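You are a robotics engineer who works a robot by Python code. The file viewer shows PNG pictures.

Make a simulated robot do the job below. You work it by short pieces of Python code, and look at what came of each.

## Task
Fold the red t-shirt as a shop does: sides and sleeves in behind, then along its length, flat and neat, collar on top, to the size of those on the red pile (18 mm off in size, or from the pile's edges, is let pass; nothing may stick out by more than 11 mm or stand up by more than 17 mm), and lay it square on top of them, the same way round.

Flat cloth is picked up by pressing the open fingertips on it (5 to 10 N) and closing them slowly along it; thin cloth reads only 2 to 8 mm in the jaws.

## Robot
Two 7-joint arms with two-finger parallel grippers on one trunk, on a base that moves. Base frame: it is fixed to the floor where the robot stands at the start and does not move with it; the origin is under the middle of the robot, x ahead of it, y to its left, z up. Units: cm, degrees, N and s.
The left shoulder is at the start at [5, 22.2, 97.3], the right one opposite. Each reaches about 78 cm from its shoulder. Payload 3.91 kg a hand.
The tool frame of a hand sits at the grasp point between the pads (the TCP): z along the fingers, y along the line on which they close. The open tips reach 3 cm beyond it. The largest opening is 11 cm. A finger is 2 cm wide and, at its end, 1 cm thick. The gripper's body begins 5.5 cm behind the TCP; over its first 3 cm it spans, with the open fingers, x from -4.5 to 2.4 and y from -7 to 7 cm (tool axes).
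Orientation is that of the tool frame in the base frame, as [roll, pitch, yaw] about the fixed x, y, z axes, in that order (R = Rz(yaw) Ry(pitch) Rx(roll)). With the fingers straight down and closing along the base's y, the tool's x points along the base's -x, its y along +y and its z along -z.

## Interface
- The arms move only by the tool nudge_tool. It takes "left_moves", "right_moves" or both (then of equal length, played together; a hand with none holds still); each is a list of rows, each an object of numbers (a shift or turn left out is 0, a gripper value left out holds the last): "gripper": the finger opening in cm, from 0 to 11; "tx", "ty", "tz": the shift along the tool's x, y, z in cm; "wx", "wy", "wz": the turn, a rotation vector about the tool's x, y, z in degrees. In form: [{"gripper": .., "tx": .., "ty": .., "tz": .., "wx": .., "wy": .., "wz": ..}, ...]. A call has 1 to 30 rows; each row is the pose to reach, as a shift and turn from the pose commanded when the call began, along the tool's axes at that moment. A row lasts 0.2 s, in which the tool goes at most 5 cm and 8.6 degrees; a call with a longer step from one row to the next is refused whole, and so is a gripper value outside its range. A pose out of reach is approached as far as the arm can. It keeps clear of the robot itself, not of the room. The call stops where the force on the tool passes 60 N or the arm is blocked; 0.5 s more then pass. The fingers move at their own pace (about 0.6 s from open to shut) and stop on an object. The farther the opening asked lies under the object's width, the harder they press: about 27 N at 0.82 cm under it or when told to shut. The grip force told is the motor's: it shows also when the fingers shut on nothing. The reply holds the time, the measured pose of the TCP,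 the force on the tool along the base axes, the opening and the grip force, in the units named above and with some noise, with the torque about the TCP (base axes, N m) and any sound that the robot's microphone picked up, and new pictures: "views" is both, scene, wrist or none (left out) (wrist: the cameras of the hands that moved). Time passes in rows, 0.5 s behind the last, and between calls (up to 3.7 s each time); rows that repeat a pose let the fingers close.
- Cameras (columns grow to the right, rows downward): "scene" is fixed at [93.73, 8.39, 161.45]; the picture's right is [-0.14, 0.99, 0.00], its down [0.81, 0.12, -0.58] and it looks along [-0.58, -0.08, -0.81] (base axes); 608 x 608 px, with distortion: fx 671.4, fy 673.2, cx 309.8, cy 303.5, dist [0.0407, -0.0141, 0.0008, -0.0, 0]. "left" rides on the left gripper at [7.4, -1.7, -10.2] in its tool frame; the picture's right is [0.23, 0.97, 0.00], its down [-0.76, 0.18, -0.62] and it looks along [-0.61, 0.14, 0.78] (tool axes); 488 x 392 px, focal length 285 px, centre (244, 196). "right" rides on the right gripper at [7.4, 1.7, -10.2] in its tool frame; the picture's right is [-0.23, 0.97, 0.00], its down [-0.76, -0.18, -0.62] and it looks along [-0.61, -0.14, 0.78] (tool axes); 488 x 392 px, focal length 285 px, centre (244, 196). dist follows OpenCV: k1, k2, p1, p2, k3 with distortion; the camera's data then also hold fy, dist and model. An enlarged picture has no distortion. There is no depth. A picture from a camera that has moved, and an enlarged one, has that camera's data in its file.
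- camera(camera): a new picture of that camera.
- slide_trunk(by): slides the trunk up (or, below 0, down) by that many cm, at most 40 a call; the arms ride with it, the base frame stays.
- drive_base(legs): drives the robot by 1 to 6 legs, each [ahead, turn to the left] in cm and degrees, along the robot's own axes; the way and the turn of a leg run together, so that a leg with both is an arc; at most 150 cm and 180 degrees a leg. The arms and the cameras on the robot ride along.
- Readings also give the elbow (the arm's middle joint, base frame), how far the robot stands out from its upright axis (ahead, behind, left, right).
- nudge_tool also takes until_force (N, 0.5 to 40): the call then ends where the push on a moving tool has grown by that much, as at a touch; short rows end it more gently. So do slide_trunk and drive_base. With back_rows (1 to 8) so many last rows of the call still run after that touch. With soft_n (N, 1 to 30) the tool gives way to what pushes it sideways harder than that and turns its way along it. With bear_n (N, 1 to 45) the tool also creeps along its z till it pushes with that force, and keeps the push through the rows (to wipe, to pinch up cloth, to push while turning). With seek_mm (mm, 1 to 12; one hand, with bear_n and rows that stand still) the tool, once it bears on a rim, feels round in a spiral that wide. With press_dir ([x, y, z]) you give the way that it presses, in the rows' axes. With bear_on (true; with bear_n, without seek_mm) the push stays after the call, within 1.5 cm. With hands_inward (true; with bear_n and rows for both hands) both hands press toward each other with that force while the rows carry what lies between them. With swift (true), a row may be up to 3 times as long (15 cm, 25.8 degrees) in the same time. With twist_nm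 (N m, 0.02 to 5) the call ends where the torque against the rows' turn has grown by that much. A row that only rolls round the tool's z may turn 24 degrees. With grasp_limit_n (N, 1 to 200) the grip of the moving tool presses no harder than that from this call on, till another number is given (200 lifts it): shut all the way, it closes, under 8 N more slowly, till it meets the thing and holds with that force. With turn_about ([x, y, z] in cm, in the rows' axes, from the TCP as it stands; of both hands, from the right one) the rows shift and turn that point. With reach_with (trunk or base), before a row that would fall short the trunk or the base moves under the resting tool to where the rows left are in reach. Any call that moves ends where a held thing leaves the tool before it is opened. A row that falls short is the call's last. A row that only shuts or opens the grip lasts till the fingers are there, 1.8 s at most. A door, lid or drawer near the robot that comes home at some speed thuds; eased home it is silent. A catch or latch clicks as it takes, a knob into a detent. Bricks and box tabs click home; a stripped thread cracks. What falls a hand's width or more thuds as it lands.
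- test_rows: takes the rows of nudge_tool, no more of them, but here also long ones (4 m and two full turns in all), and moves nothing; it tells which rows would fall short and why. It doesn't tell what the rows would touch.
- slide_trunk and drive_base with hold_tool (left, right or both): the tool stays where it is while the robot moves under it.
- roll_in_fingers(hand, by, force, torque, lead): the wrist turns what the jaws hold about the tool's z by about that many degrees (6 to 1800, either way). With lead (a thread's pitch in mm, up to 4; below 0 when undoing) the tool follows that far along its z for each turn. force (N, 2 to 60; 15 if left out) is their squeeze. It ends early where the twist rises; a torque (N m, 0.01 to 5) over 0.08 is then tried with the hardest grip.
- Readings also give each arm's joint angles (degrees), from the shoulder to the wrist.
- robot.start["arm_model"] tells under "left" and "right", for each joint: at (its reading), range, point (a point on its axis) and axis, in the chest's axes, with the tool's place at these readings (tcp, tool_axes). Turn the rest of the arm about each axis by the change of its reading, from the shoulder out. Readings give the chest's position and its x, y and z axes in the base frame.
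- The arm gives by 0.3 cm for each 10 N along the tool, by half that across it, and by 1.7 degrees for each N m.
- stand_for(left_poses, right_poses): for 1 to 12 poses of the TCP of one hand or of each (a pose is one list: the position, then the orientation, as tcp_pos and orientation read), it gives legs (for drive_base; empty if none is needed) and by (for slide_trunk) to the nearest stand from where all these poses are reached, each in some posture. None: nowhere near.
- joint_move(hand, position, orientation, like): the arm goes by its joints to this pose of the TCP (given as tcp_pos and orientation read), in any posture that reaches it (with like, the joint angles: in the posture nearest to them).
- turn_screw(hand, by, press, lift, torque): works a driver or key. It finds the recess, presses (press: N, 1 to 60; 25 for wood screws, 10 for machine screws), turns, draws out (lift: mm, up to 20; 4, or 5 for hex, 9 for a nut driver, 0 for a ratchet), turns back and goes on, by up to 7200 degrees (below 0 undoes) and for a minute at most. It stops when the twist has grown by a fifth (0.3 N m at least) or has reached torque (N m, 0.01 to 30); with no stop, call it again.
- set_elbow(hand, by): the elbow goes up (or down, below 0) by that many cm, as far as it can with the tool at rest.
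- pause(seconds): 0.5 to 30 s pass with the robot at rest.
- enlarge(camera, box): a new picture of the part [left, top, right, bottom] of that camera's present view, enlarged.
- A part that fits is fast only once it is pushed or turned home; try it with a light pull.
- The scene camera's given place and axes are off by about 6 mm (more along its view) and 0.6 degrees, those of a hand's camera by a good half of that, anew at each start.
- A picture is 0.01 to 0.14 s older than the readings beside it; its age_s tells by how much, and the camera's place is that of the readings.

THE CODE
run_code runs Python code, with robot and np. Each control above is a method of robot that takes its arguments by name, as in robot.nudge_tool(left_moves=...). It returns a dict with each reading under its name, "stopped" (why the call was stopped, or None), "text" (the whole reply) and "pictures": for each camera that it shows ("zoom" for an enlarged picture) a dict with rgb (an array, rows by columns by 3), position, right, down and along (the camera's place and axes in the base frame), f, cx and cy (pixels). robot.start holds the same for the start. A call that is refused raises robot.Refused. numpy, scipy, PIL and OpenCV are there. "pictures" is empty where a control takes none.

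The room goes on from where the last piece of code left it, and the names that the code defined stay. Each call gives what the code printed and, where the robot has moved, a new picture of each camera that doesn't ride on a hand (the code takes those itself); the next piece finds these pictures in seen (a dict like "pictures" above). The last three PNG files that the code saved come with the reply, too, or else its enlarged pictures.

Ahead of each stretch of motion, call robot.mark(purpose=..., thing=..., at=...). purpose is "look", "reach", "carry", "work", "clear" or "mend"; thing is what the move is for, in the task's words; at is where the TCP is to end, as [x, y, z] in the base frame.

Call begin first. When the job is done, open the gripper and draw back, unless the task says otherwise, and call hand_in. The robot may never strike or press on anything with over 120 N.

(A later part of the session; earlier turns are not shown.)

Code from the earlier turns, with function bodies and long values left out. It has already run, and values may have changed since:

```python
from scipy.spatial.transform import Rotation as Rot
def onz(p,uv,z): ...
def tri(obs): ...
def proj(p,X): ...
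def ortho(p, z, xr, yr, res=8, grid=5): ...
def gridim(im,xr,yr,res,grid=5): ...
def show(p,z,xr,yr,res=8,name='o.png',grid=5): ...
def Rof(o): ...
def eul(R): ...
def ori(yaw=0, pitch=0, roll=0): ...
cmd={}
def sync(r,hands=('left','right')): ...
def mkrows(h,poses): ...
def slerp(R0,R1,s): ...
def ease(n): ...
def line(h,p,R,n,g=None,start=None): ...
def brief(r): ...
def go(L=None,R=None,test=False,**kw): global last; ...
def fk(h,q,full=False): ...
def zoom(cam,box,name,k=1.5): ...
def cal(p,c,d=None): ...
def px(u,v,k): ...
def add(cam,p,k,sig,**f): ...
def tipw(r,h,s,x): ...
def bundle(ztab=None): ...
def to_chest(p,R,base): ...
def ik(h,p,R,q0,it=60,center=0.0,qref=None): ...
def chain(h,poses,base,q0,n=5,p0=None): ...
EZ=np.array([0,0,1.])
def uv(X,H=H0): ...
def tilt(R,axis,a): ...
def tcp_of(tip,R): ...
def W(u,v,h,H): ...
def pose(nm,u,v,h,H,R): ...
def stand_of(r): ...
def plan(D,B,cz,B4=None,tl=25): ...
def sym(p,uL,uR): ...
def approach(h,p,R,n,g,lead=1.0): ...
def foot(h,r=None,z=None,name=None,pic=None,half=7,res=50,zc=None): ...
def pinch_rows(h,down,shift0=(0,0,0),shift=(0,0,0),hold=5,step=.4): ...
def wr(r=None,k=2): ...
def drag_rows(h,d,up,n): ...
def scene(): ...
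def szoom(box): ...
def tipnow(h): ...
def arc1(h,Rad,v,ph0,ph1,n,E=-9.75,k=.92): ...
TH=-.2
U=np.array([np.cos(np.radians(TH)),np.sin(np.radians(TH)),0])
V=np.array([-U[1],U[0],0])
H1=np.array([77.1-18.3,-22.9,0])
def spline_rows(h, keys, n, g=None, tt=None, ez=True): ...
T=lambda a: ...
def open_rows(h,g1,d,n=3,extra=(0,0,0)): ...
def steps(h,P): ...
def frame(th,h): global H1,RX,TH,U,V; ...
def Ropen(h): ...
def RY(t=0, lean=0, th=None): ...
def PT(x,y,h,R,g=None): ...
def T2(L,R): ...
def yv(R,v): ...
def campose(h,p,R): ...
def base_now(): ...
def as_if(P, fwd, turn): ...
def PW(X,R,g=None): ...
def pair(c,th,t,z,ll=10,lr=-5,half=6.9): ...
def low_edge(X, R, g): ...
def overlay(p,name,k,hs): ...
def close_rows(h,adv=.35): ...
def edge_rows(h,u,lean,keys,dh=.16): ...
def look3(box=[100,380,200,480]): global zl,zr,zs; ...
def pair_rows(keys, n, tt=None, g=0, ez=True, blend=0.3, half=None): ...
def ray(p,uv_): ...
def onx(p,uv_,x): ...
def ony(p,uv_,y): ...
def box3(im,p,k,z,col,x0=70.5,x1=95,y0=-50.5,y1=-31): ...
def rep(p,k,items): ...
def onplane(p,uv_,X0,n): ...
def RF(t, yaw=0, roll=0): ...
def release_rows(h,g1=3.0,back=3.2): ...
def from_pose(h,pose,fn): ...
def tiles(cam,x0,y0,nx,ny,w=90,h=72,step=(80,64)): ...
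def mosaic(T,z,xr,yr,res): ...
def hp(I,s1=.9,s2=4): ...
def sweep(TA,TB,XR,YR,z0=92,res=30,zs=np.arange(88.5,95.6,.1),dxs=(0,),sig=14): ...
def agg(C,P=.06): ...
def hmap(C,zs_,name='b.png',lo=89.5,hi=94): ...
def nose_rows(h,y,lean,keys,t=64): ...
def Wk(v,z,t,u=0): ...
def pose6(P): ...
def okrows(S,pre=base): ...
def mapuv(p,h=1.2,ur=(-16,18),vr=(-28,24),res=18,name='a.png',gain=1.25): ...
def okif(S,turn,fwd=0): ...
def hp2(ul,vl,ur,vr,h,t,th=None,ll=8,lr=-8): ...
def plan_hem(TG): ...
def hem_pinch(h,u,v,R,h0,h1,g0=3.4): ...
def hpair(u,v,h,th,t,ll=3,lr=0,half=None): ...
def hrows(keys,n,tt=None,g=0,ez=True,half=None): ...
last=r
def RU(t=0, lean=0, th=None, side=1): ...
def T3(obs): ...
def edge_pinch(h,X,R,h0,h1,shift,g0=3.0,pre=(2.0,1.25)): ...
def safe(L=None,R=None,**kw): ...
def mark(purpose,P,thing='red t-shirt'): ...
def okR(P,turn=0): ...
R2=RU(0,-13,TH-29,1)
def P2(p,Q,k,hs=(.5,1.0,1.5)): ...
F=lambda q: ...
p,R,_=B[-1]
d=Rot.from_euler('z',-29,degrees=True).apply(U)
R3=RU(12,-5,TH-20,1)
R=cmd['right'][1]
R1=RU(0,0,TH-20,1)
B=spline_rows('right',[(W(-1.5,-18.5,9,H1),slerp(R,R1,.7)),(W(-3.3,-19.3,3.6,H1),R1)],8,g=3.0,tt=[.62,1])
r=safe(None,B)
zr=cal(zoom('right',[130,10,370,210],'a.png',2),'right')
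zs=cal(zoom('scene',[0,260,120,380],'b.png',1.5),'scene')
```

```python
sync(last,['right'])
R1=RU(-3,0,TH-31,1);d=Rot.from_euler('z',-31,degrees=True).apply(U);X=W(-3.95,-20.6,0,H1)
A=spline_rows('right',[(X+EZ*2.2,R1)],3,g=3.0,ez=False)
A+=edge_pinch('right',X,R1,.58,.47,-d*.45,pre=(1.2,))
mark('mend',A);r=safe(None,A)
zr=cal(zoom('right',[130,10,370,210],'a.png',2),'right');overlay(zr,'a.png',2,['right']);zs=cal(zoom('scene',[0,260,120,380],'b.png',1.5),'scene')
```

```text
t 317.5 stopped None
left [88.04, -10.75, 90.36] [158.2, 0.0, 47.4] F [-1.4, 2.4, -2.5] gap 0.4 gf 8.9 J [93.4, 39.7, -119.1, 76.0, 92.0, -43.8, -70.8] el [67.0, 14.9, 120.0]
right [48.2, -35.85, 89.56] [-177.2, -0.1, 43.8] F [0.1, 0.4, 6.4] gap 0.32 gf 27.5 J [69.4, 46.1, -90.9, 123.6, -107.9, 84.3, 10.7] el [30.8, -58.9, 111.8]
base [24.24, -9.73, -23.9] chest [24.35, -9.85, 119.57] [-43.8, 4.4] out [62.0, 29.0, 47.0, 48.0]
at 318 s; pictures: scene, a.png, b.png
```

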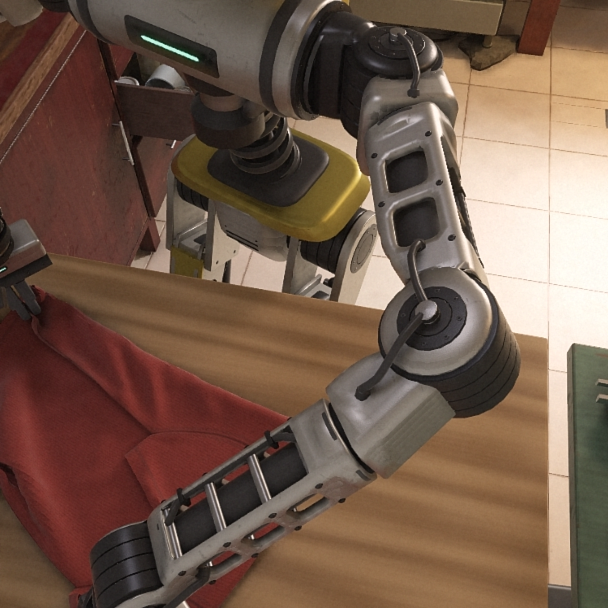

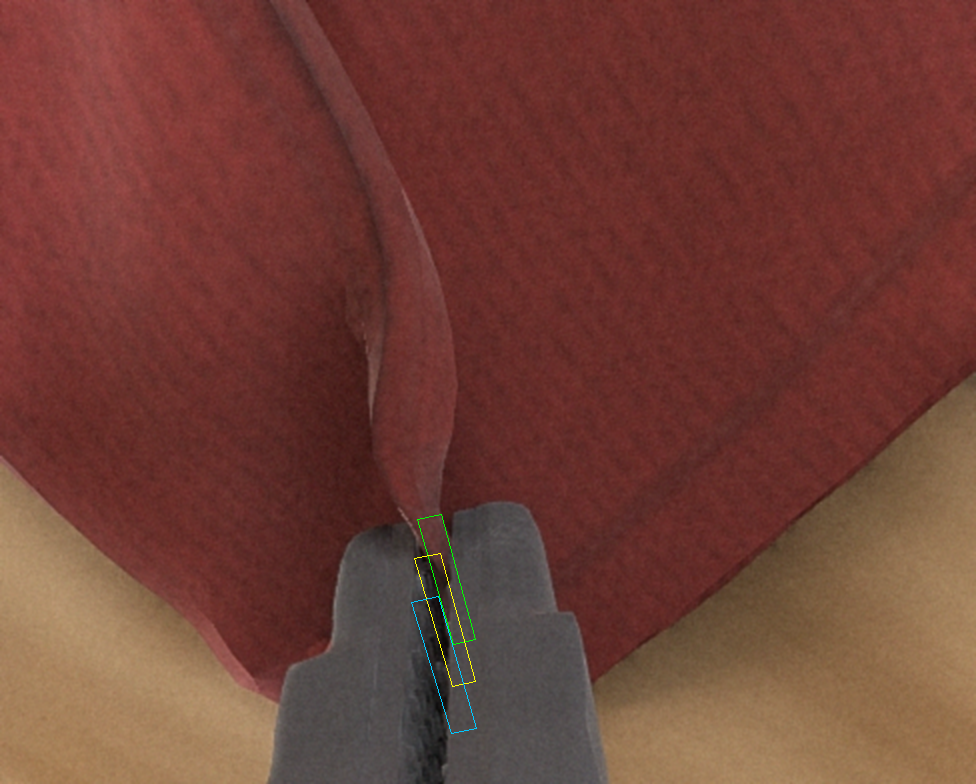

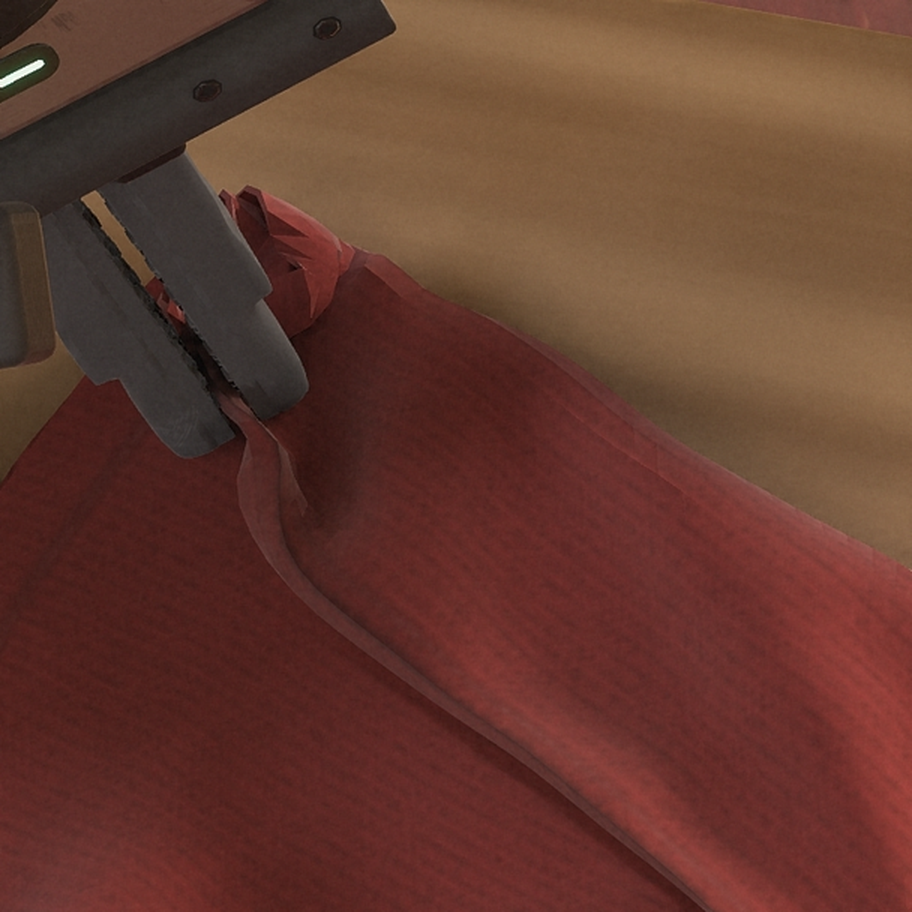

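```python
sync(last,['right'])
R=cmd['right'][1];R2=RU(-5,0,TH-3,1)
A=spline_rows('right',[(W(-4.6,-21.6,4.5,H1),slerp(R,R2,.3)),(W(-2.5,-22.8,7.5,H1),slerp(R,R2,.7)),(W(1,-23.5,4.5,H1),R2),(W(2.2,-23.6,1.1,H1),R2)],13,g=0,tt=[.25,.5,.78,1])
mark('mend',A);r=safe(None,A)
zr=cal(zoom('right',[60,0,420,240],'a.png',2),'right');zs=cal(zoom('scene',[0,260,300,560],'b.png',1.5),'scene');mapuv(zs,.7,(-13,24),(-27,24),18,'c.png');
```

```text
t 320.5 stopped None
left [88.05, -10.75, 90.36] [158.2, 0.0, 47.4] F [-1.4, 2.4, -2.4] gap 0.4 gf 8.7 J [93.4, 39.7, -119.1, 76.0, 92.0, -43.8, -70.8] el [67.0, 14.9, 120.0]
right [53.77, -40.54, 90.0] [-175.0, 0.2, 72.0] F [-2.7, 0.4, 2.4] gap 0.32 gf 27.3 J [72.7, 43.0, -89.1, 107.2, -101.2, 86.2, -31.1] el [32.6, -58.4, 112.7]
base [24.24, -9.73, -23.9] chest [24.36, -9.85, 119.57] [-43.8, 4.4] out [62.0, 29.0, 47.0, 47.0]
at 321 s; pictures: scene, a.png, b.png, c.png
```

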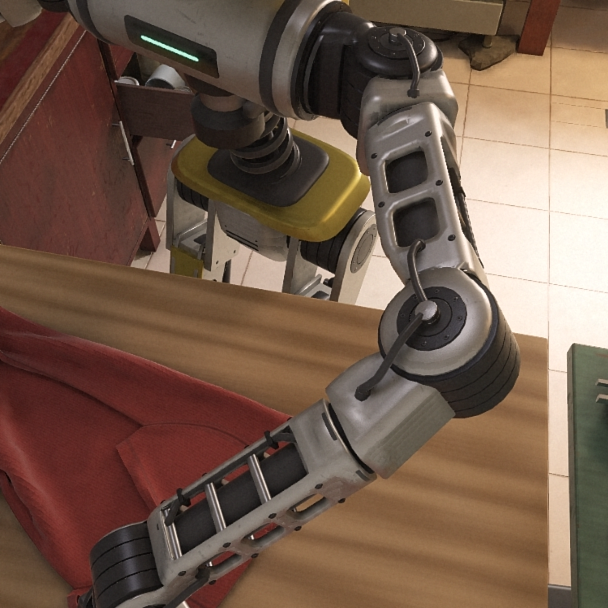

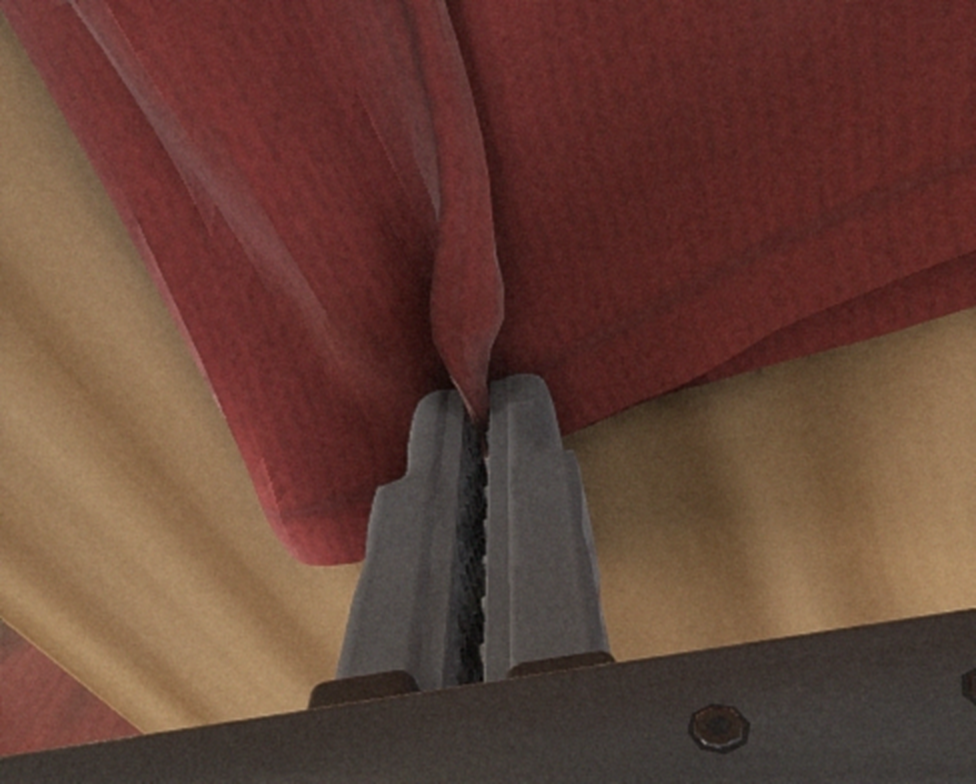

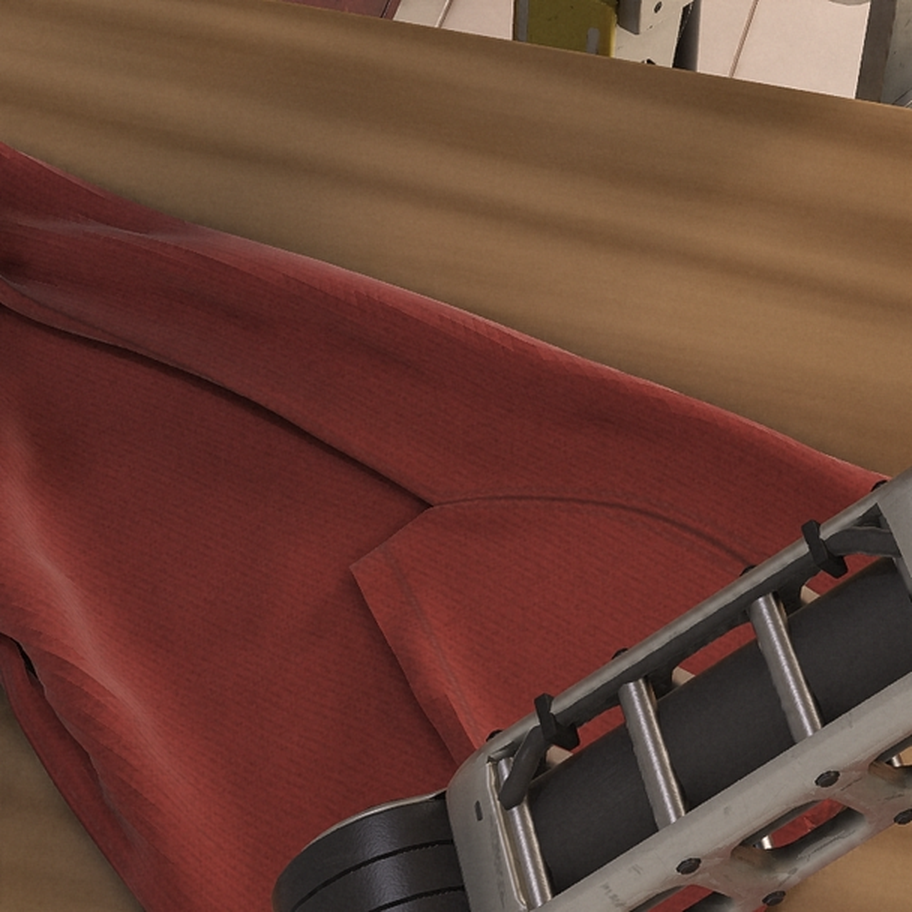

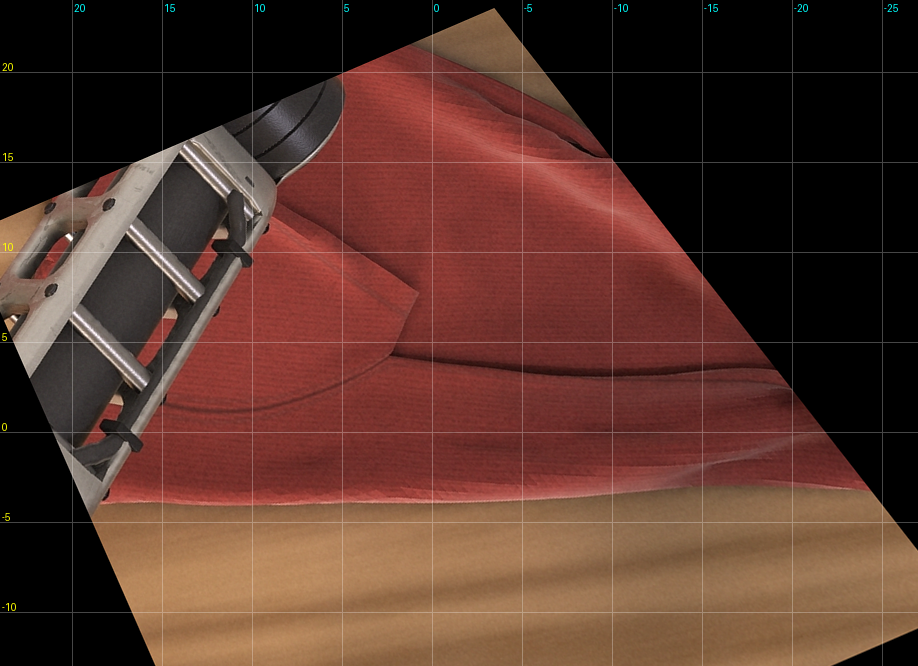

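```python
PR9=cal(robot.camera(camera='right')['pictures']['right'],'right');mapuv(PR9,.6,(-8,20),(-30,-14),34,'a.png',1.15);
```

```text
at 321 s; pictures: a.png
```

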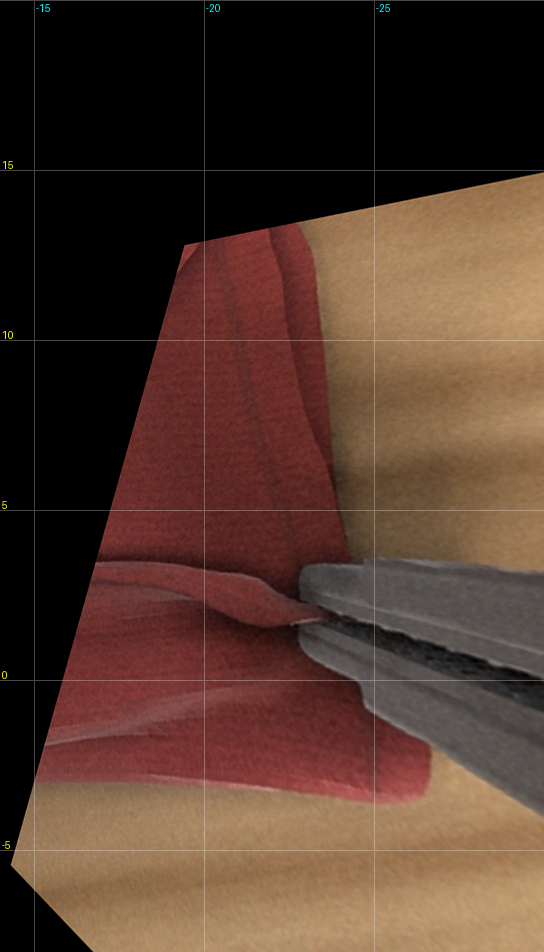

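```python
sync(last,['right'])
R=cmd['right'][1]
B=spline_rows('right',[(W(3.4,-23.5,2.6,H1),R),(W(5.4,-23.3,.95,H1),R)],6,g=0,tt=[.45,1])
p,R,_=B[-1];d=U
B+=[(p+d*.5,R,1.4),(p+d*1.1,R,2.4),(p+d*1.9+EZ*.25,R,2.4),(p+d*2.4+EZ*1.6,R,2.6)]
R3=RU(0,0,TH+15,1)
B+=from_pose('right',B[-1],lambda:spline_rows('right',[(W(8,-21.5,7,H1),slerp(R,R3,.4)),(W(8.5,-16,11,H1),R3)],7,g=3.0,tt=[.45,1]))
mark('mend',B);r=safe(None,B,views='wrist');PR9=cal(r['pictures']['right'],'right');wr(r);mapuv(PR9,.7,(-8,24),(-30,-8),30,'a.png',1.15);zs=cal(zoom('scene',[0,260,300,560],'b.png',1.5),'scene')
```

```text
t 324.4 stopped None
left [88.05, -10.76, 90.36] [158.2, -0.1, 47.4] F [-1.6, 2.1, -2.4] gap 0.4 gf 8.6 J [93.4, 39.6, -119.1, 75.9, 92.0, -43.8, -70.8] el [67.0, 14.9, 120.0]
right [61.61, -34.83, 100.08] [179.9, -0.1, 90.1] F [-1.0, -0.6, -0.6] gap 3.04 gf 0.1 J [84.7, 27.3, -84.2, 97.3, -94.2, 93.8, -44.3] el [40.1, -54.1, 117.3]
base [24.24, -9.73, -23.9] chest [24.35, -9.87, 119.6] [-43.8, 4.4] out [62.0, 29.0, 47.0, 40.0]
at 324 s; pictures: scene, right.png, a.png, b.png
```

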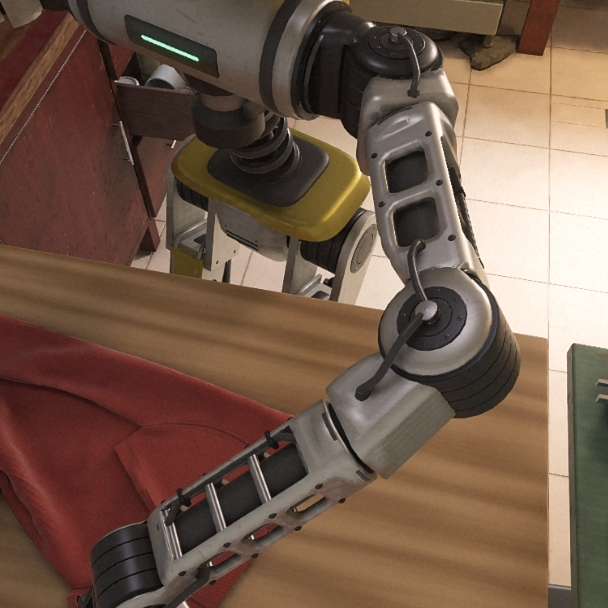

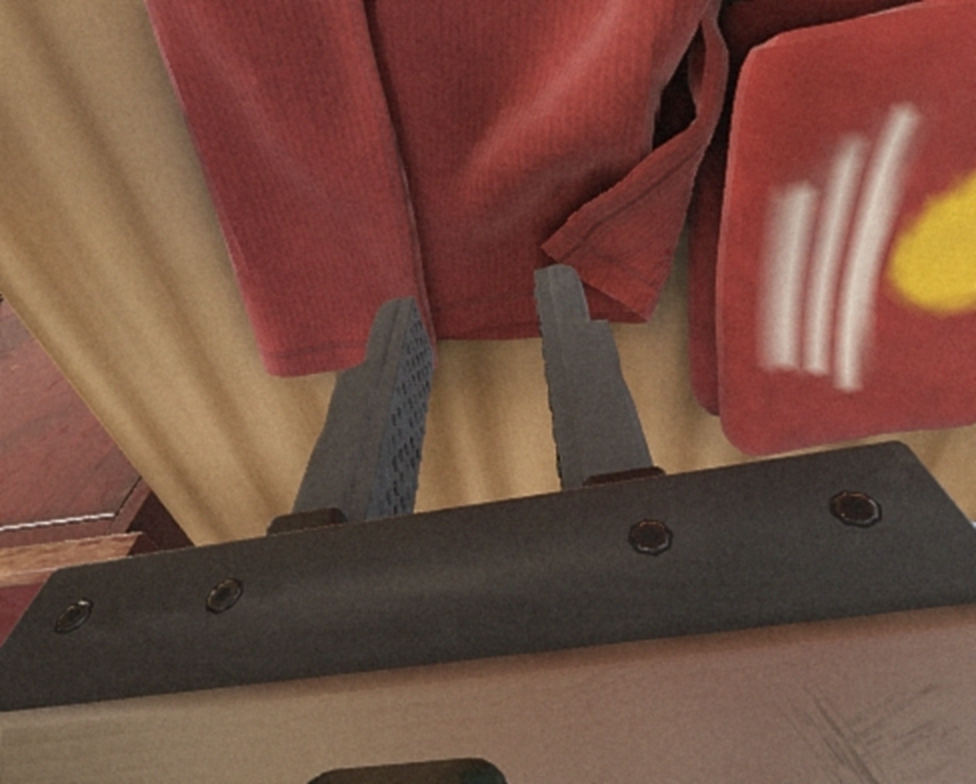

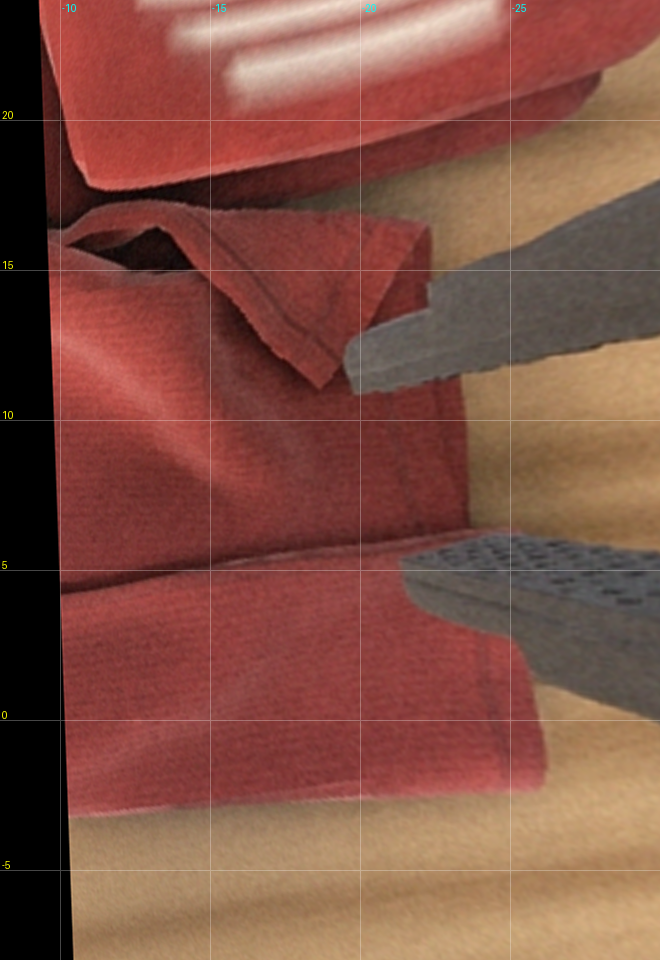

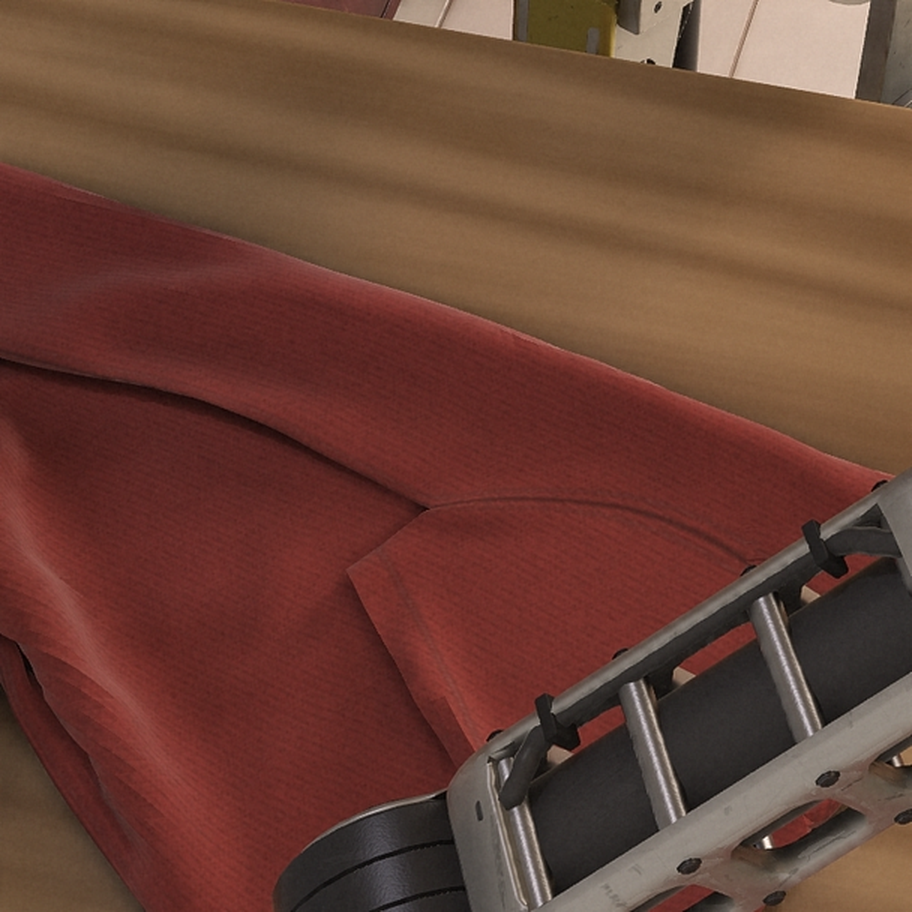

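```python
print('corner',T3([(PR9,px(541,247,2)),(PR9,px(541,247,2))]) if 0 else P2(PR9,[(541,247)],2))
sync(last,['right'])
R=cmd['right'][1];R1=RU(3,0,TH+7,1);X=W(12.25,-18.55,0,H1)
A=spline_rows('right',[(W(11.5,-18,6,H1),slerp(R,R1,.8)),(X+EZ*2.6,R1)],6,g=3.2,tt=[.55,1])
A+=edge_pinch('right',X,R1,.55,.45,U*.7+V*.08,g0=3.2,pre=(1.3,))
mark('mend',A);r=safe(None,A)
zr=cal(zoom('right',[100,10,400,240],'a.png',2),'right');overlay(zr,'a.png',2,['right'])
```

```text
corner [[(11.1, -18.8), (11.0, -18.5), (11.0, -18.3)]]
t 327.7 stopped None
left [88.03, -10.75, 90.37] [158.2, -0.1, 47.4] F [-1.6, 2.2, -2.3] gap 0.4 gf 8.9 J [93.3, 39.6, -119.1, 75.9, 92.0, -43.8, -70.8] el [67.0, 14.9, 120.0]
right [65.02, -38.33, 89.44] [177.0, -0.2, 82.0] F [-3.2, 1.0, 3.4] gap 0.25 gf 8.5 J [74.8, 26.2, -89.3, 85.0, -105.0, 80.6, -46.0] el [39.8, -53.3, 112.4]
base [24.24, -9.73, -23.9] chest [24.33, -9.85, 119.61] [-43.8, 4.4] out [62.0, 29.0, 47.0, 40.0]
at 328 s; pictures: scene, a.png
```

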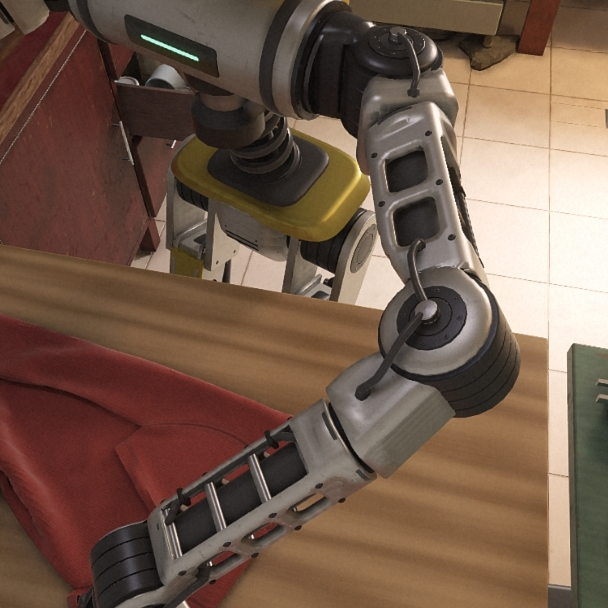

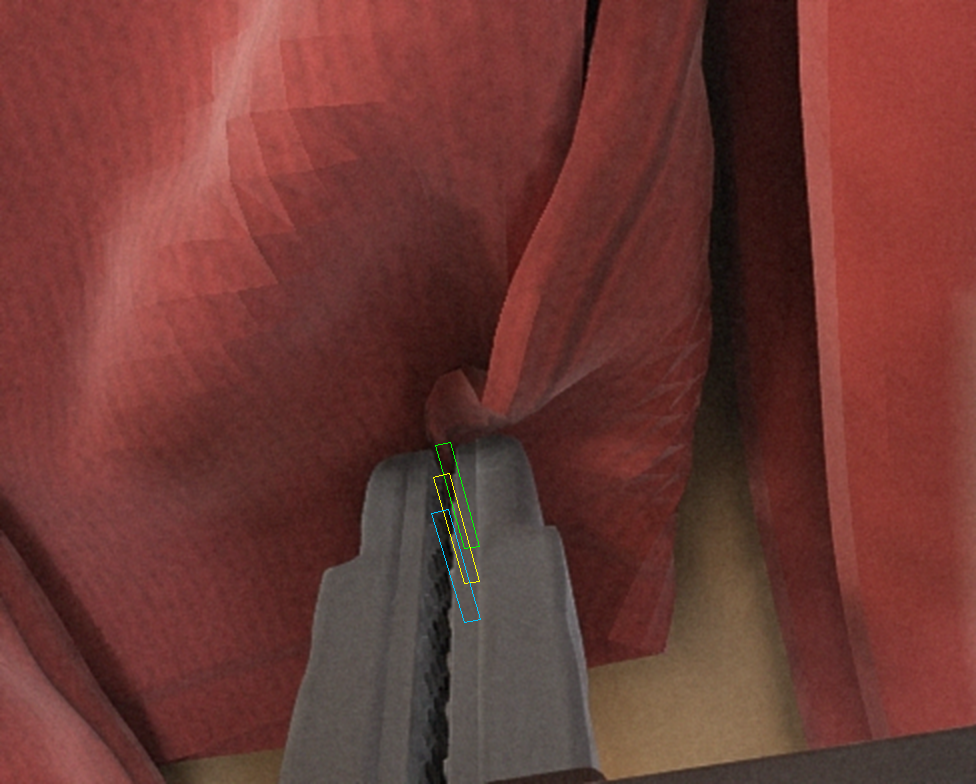

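```python
sync(last)
frame(-11.3,W(5.55,-.9,0,H1)[:2]);print(H1,uv(tipnow('left'),H1),uv(tipnow('right'),H1))
RL=cmd['left'][1];RR=cmd['right'][1]
A=spline_rows('left',[(W(25,13,4,H1),RU(20,0,TH-28)),(W(24.3,12.3,9,H1),RU(14,0,TH-18))],12,g=0,tt=[.5,1])
B=spline_rows('right',[(W(7.5,-19.5,5,H1),RU(2,0,TH+2)),(W(11,-22.5,8.5,H1),RU(0,0,TH)),(W(14.8,-23.9,7.6,H1),RU(-3,0,TH-5))],12,g=0,tt=[.33,.67,1])
mark('mend',B);r=safe(A,B,views='wrist');wr(r);zs=cal(zoom('scene',[0,260,348,608],'b.png',1.5),'scene')
```

```text
[ 62.65747507 -19.4539246    0.        ] [24.12965065 12.9322004 ] [  6.17156631 -18.02775031]
t 330.6 stopped None
left [88.26, -11.72, 97.92] [165.9, 0.0, 60.6] F [-0.2, 1.4, -2.8] gap 0.4 gf 8.6 J [102.0, 34.6, -118.1, 71.8, 99.4, -61.0, -60.5] el [67.1, 12.5, 124.0]
right [72.65, -45.79, 96.46] [-177.1, 0.3, 73.8] F [-3.0, 1.2, 1.1] gap 0.25 gf 8.3 J [83.7, 13.0, -85.2, 45.7, -95.8, 90.9, -65.0] el [44.9, -48.4, 116.6]
base [24.24, -9.73, -23.9] chest [24.36, -9.85, 119.64] [-43.8, 4.4] out [65.0, 29.0, 45.0, 33.0]
at 331 s; pictures: scene, left.png, right.png, b.png
```

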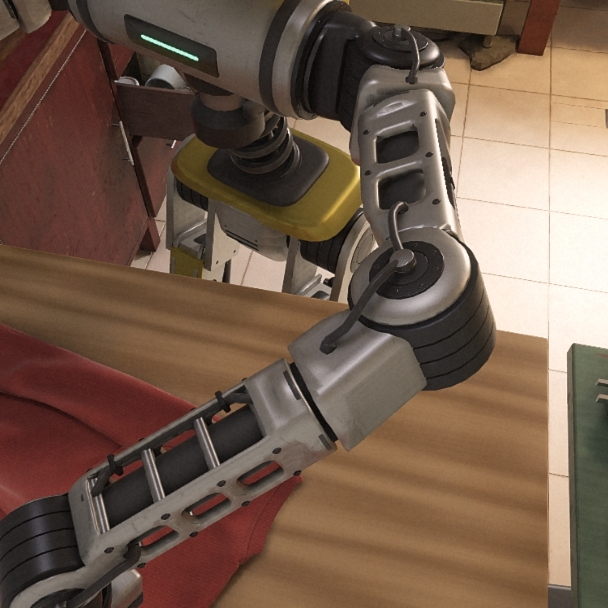

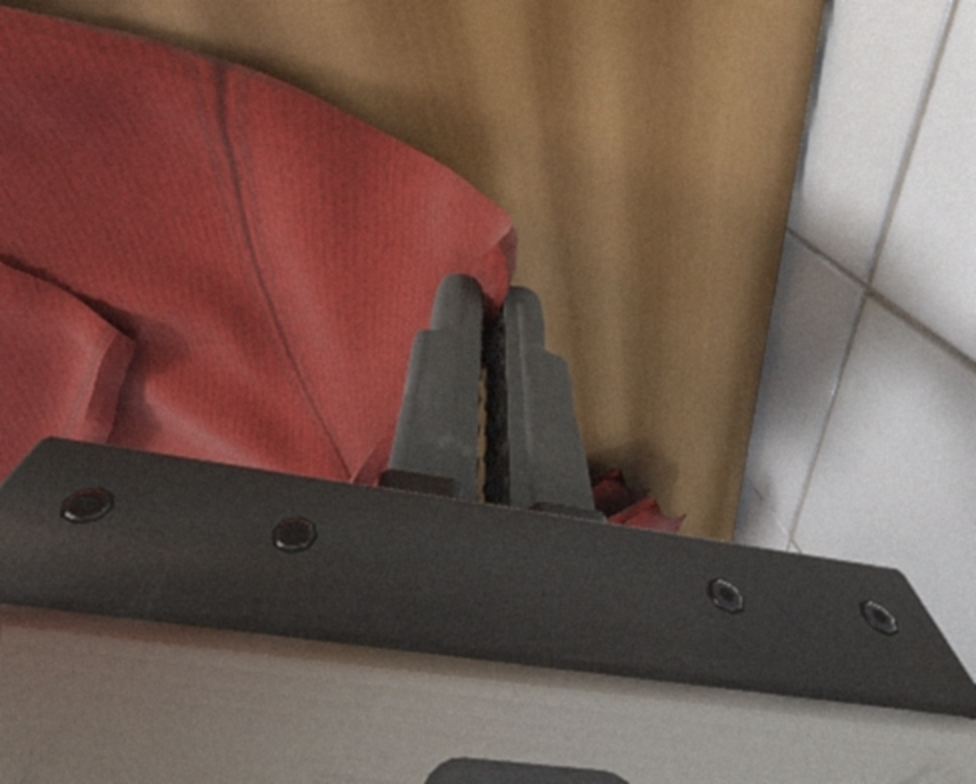

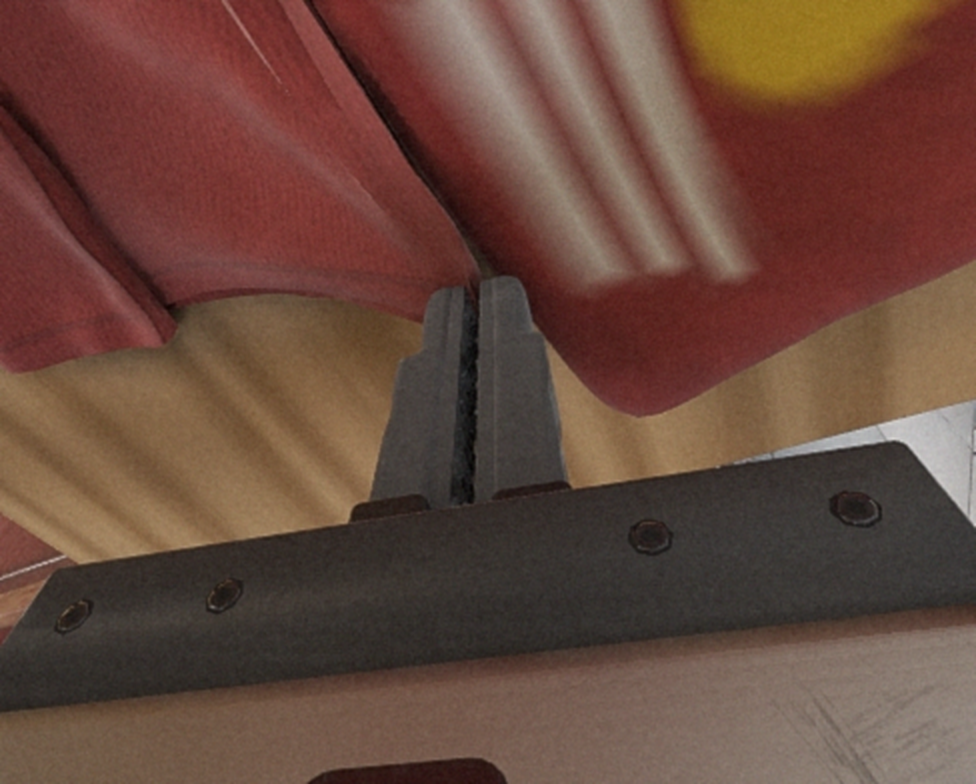

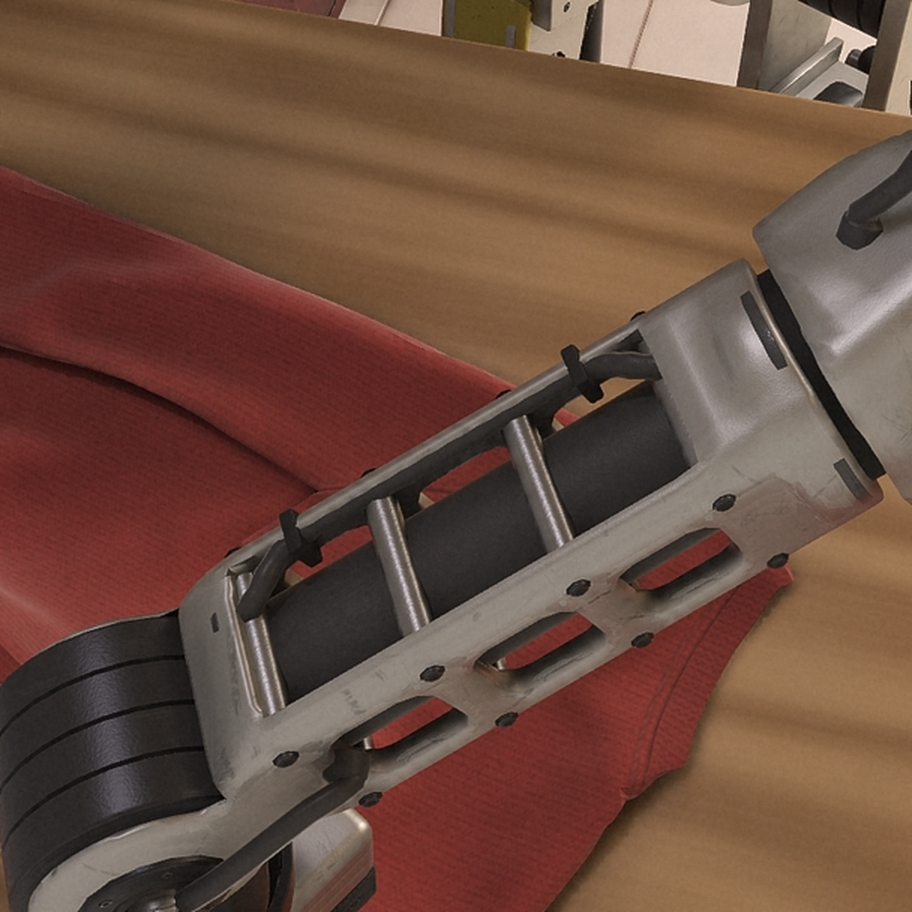

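```python
PLa=cal(r['pictures']['left'],'left');PRa=cal(r['pictures']['right'],'right')
print('neck',P2(zs,[(791,574),(686,767),(622,800)],1.5,(.3,)))
print('near edge',P2(zs,[(0,167),(130,222),(300,290),(500,378),(575,412)],1.5,(1.,)))
print('flap edge',P2(zs,[(0,347),(150,385),(250,440),(320,490)],1.5,(.7,)))
print('hem flap',P2(PRa,[(0,368),(163,346),(178,322),(0,105),(170,303),(280,290)],2,(.6,)))
print('near cuff',P2(PLa,[(136,341),(110,440),(0,255)],2,(.5,1,1.5)),'far armhole top',P2(PLa,[(224,65)],2,(.3,1.5,3)))
```

```text
neck [[(-1.5, 23.5)], [(7.7, 22.2)], [(9.8, 20.3)]]
near edge [[(-7.9, -21.0)], [(-7.2, -13.1)], [(-6.6, -3.4)], [(-5.6, 7.7)], [(-5.2, 11.6)]]
flap edge [[(0.7, -15.3)], [(0.1, -7.6)], [(1.0, -1.8)], [(2.1, 2.3)]]
hem flap [[(-9.1, -24.3)], [(-0.8, -25.4)], [(0.7, -24.5)], [(0.3, -15.7)], [(0.9, -23.7)], [(5.7, -24.4)]]
near cuff [[(11.6, 8.4), (11.9, 8.7), (12.1, 9.0)], [(8.3, 3.7), (8.6, 4.1), (8.9, 4.5)], [(9.3, 12.7), (9.6, 12.9), (9.9, 13.1)]] far armhole top [[(18.5, 17.2), (18.7, 17.4), (18.9, 17.7)]]
at 331 s; pictures: none, as the robot has not moved
```

```python
zs2=cal(zoom('scene',[225,440,335,580],'b.png',1.5),'scene')
```

```text
at 331 s; pictures: b.png
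```

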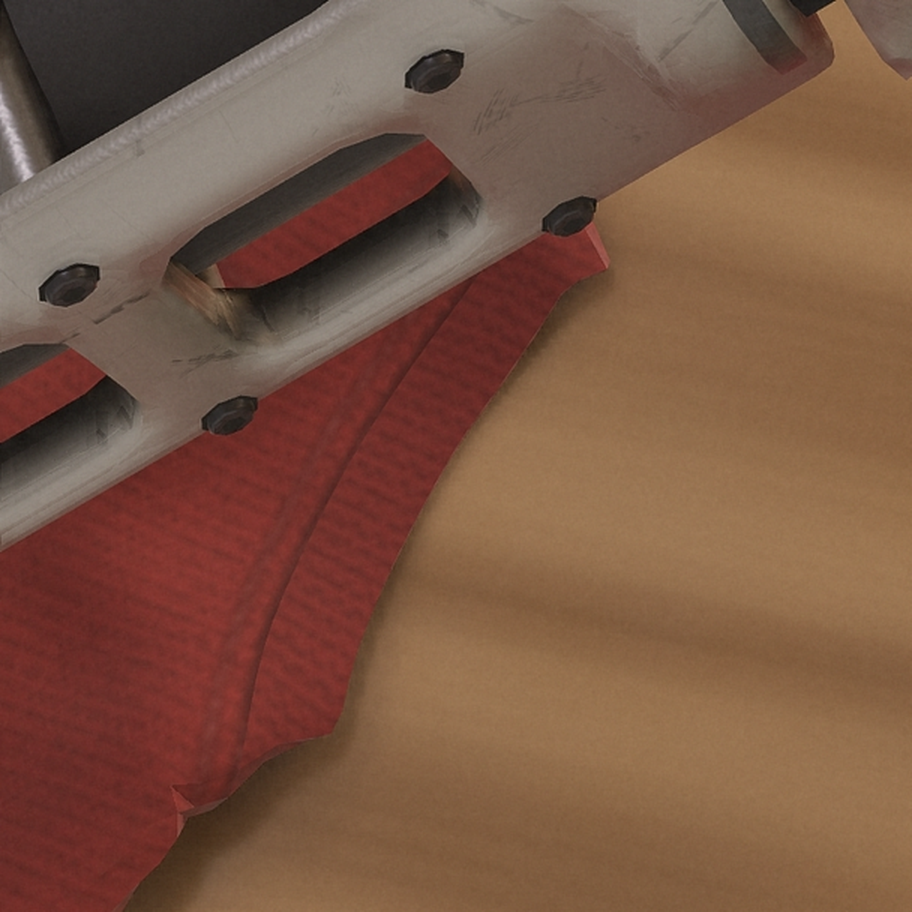

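```python
sync(last)
frame(-15.1,W(1.5,-1.0,0,H1)[:2]);print(H1,uv(tipnow('left'),H1),uv(tipnow('right'),H1))
A=spline_rows('left',[(W(19.5,12.3,11.5,H1),RU(11,0,TH-10)),(W(11,11.8,14,H1),RU(8,0,TH+3)),(W(1,11.5,12.3,H1),RU(8,0,TH+18)),(W(-5.8,11.4,6.5,H1),RU(10,0,TH+27)),(W(-7.8,11.4,1.9,H1),RU(10,0,TH+30))],22,g=0,tt=[.14,.38,.62,.84,1])
B=spline_rows('right',[(W(14.5,-24.6,7.6,H1),RU(-3,0,TH+2)),(W(9.5,-24.7,8,H1),RU(0,0,TH+12)),(W(4,-24.5,7,H1),RU(4,0,TH+25)),(W(.4,-24.3,3.9,H1),RU(8,0,TH+35)),(W(-.7,-24.2,1.4,H1),RU(10,0,TH+38))],22,g=0,tt=[.14,.38,.62,.84,1])
mark('mend',A);r=safe(A,B,views='wrist')
if r: wr(r);zs=cal(zoom('scene',[0,280,328,608],'b.png',1.5),'scene')
```

```text
[ 63.93245091 -20.72845848   0.        ] [21.84903911 14.85433832] [ 14.7931476  -21.93804271]
t 335.8 stopped None
left [58.84, -7.99, 90.95] [170.2, 0.0, 104.8] F [1.2, 3.2, -0.9] gap 0.38 gf 8.4 J [102.8, 36.5, -127.8, 133.6, 68.6, -68.5, 49.0] el [67.0, 13.6, 123.9]
right [56.49, -44.13, 90.5] [170.0, -0.2, 112.8] F [-0.4, 0.3, 3.3] gap 0.25 gf 8.5 J [71.9, 50.9, -87.5, 108.4, -106.5, 72.8, -78.0] el [28.9, -60.0, 113.4]
base [24.24, -9.73, -23.9] chest [24.35, -9.85, 119.64] [-43.8, 4.4] out [48.0, 29.0, 46.0, 50.0]
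at 336 s; pictures: scene, left.png, right.png, b.png
```

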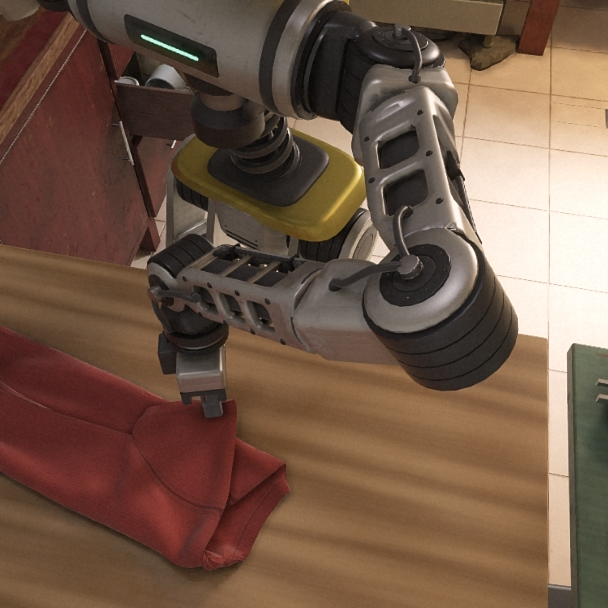

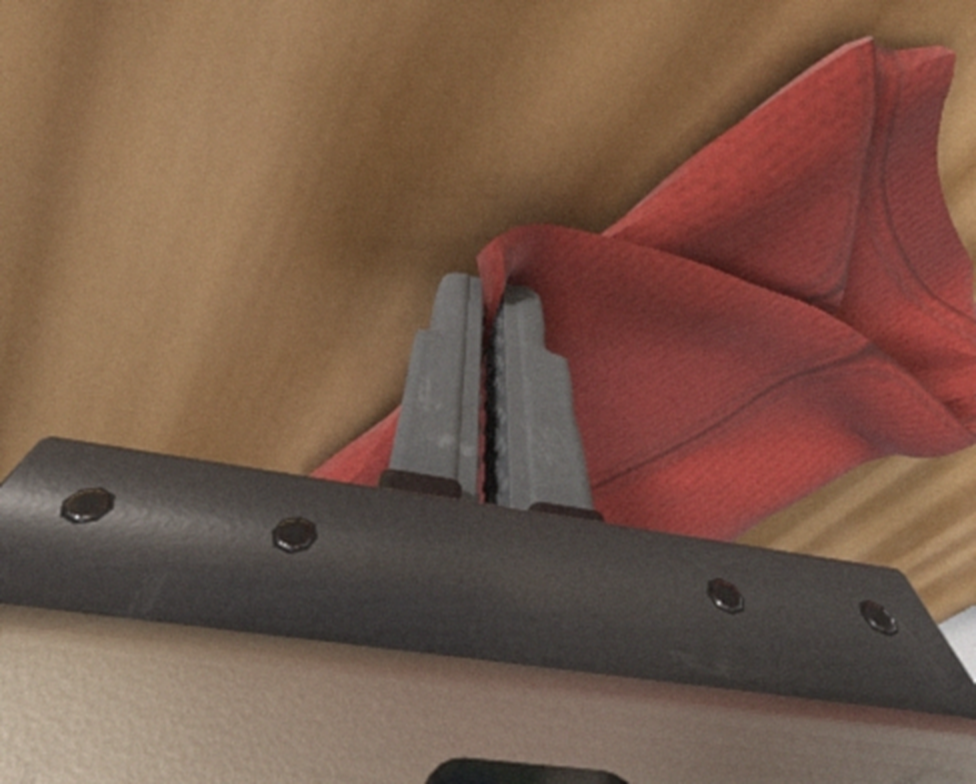

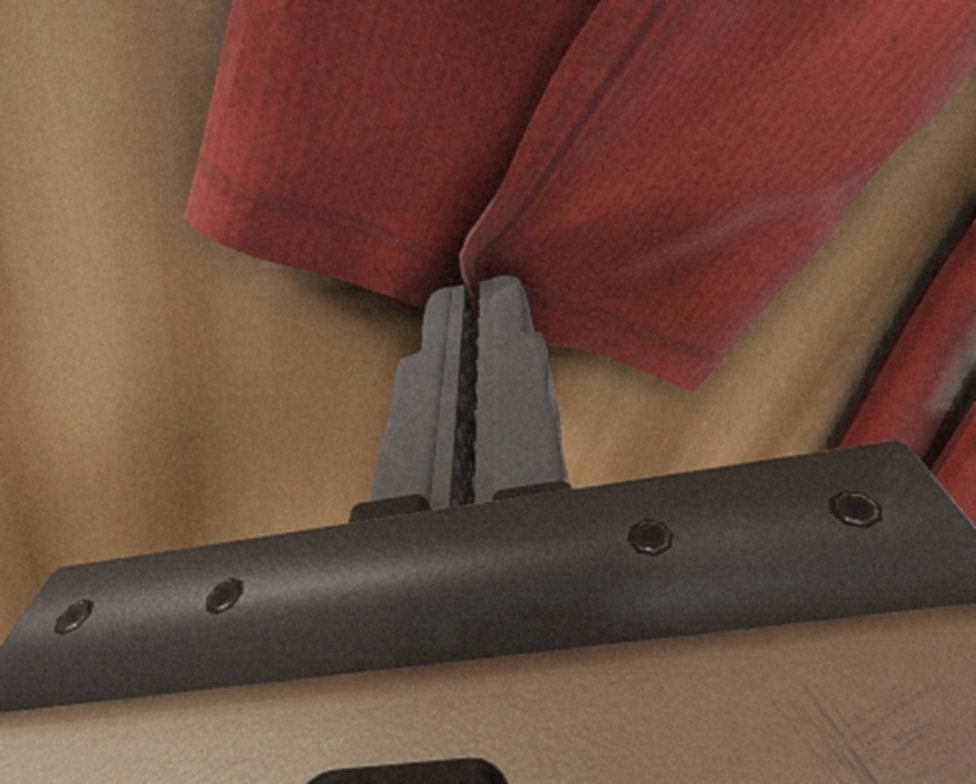

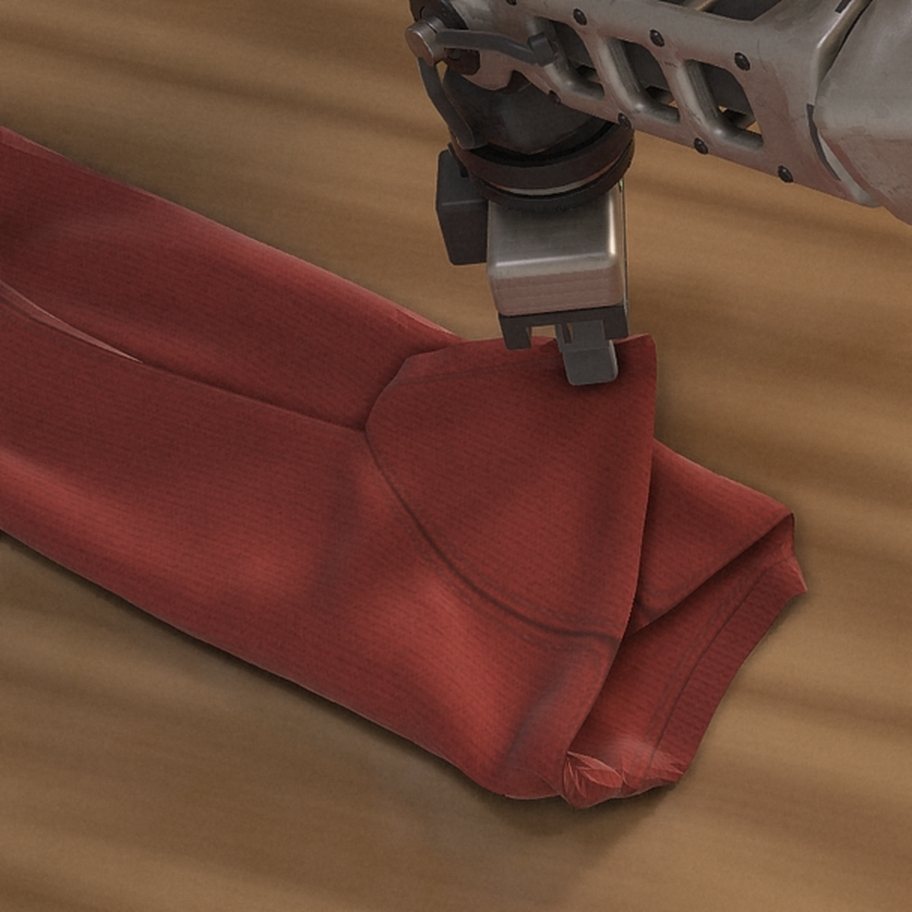

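```python
PLa=cal(r['pictures']['left'],'left');PRa=cal(r['pictures']['right'],'right')
mapuv(zs,.8,(-13,13),(-27,27),18,'a.png');mapuv(PRa,.7,(-13,13),(-30,-12),24,'c.png',1.1)
zs2=cal(zoom('scene',[170,440,310,590],'b.png',1.5),'scene')
```

```text
at 336 s; pictures: a.png, c.png, b.png
```

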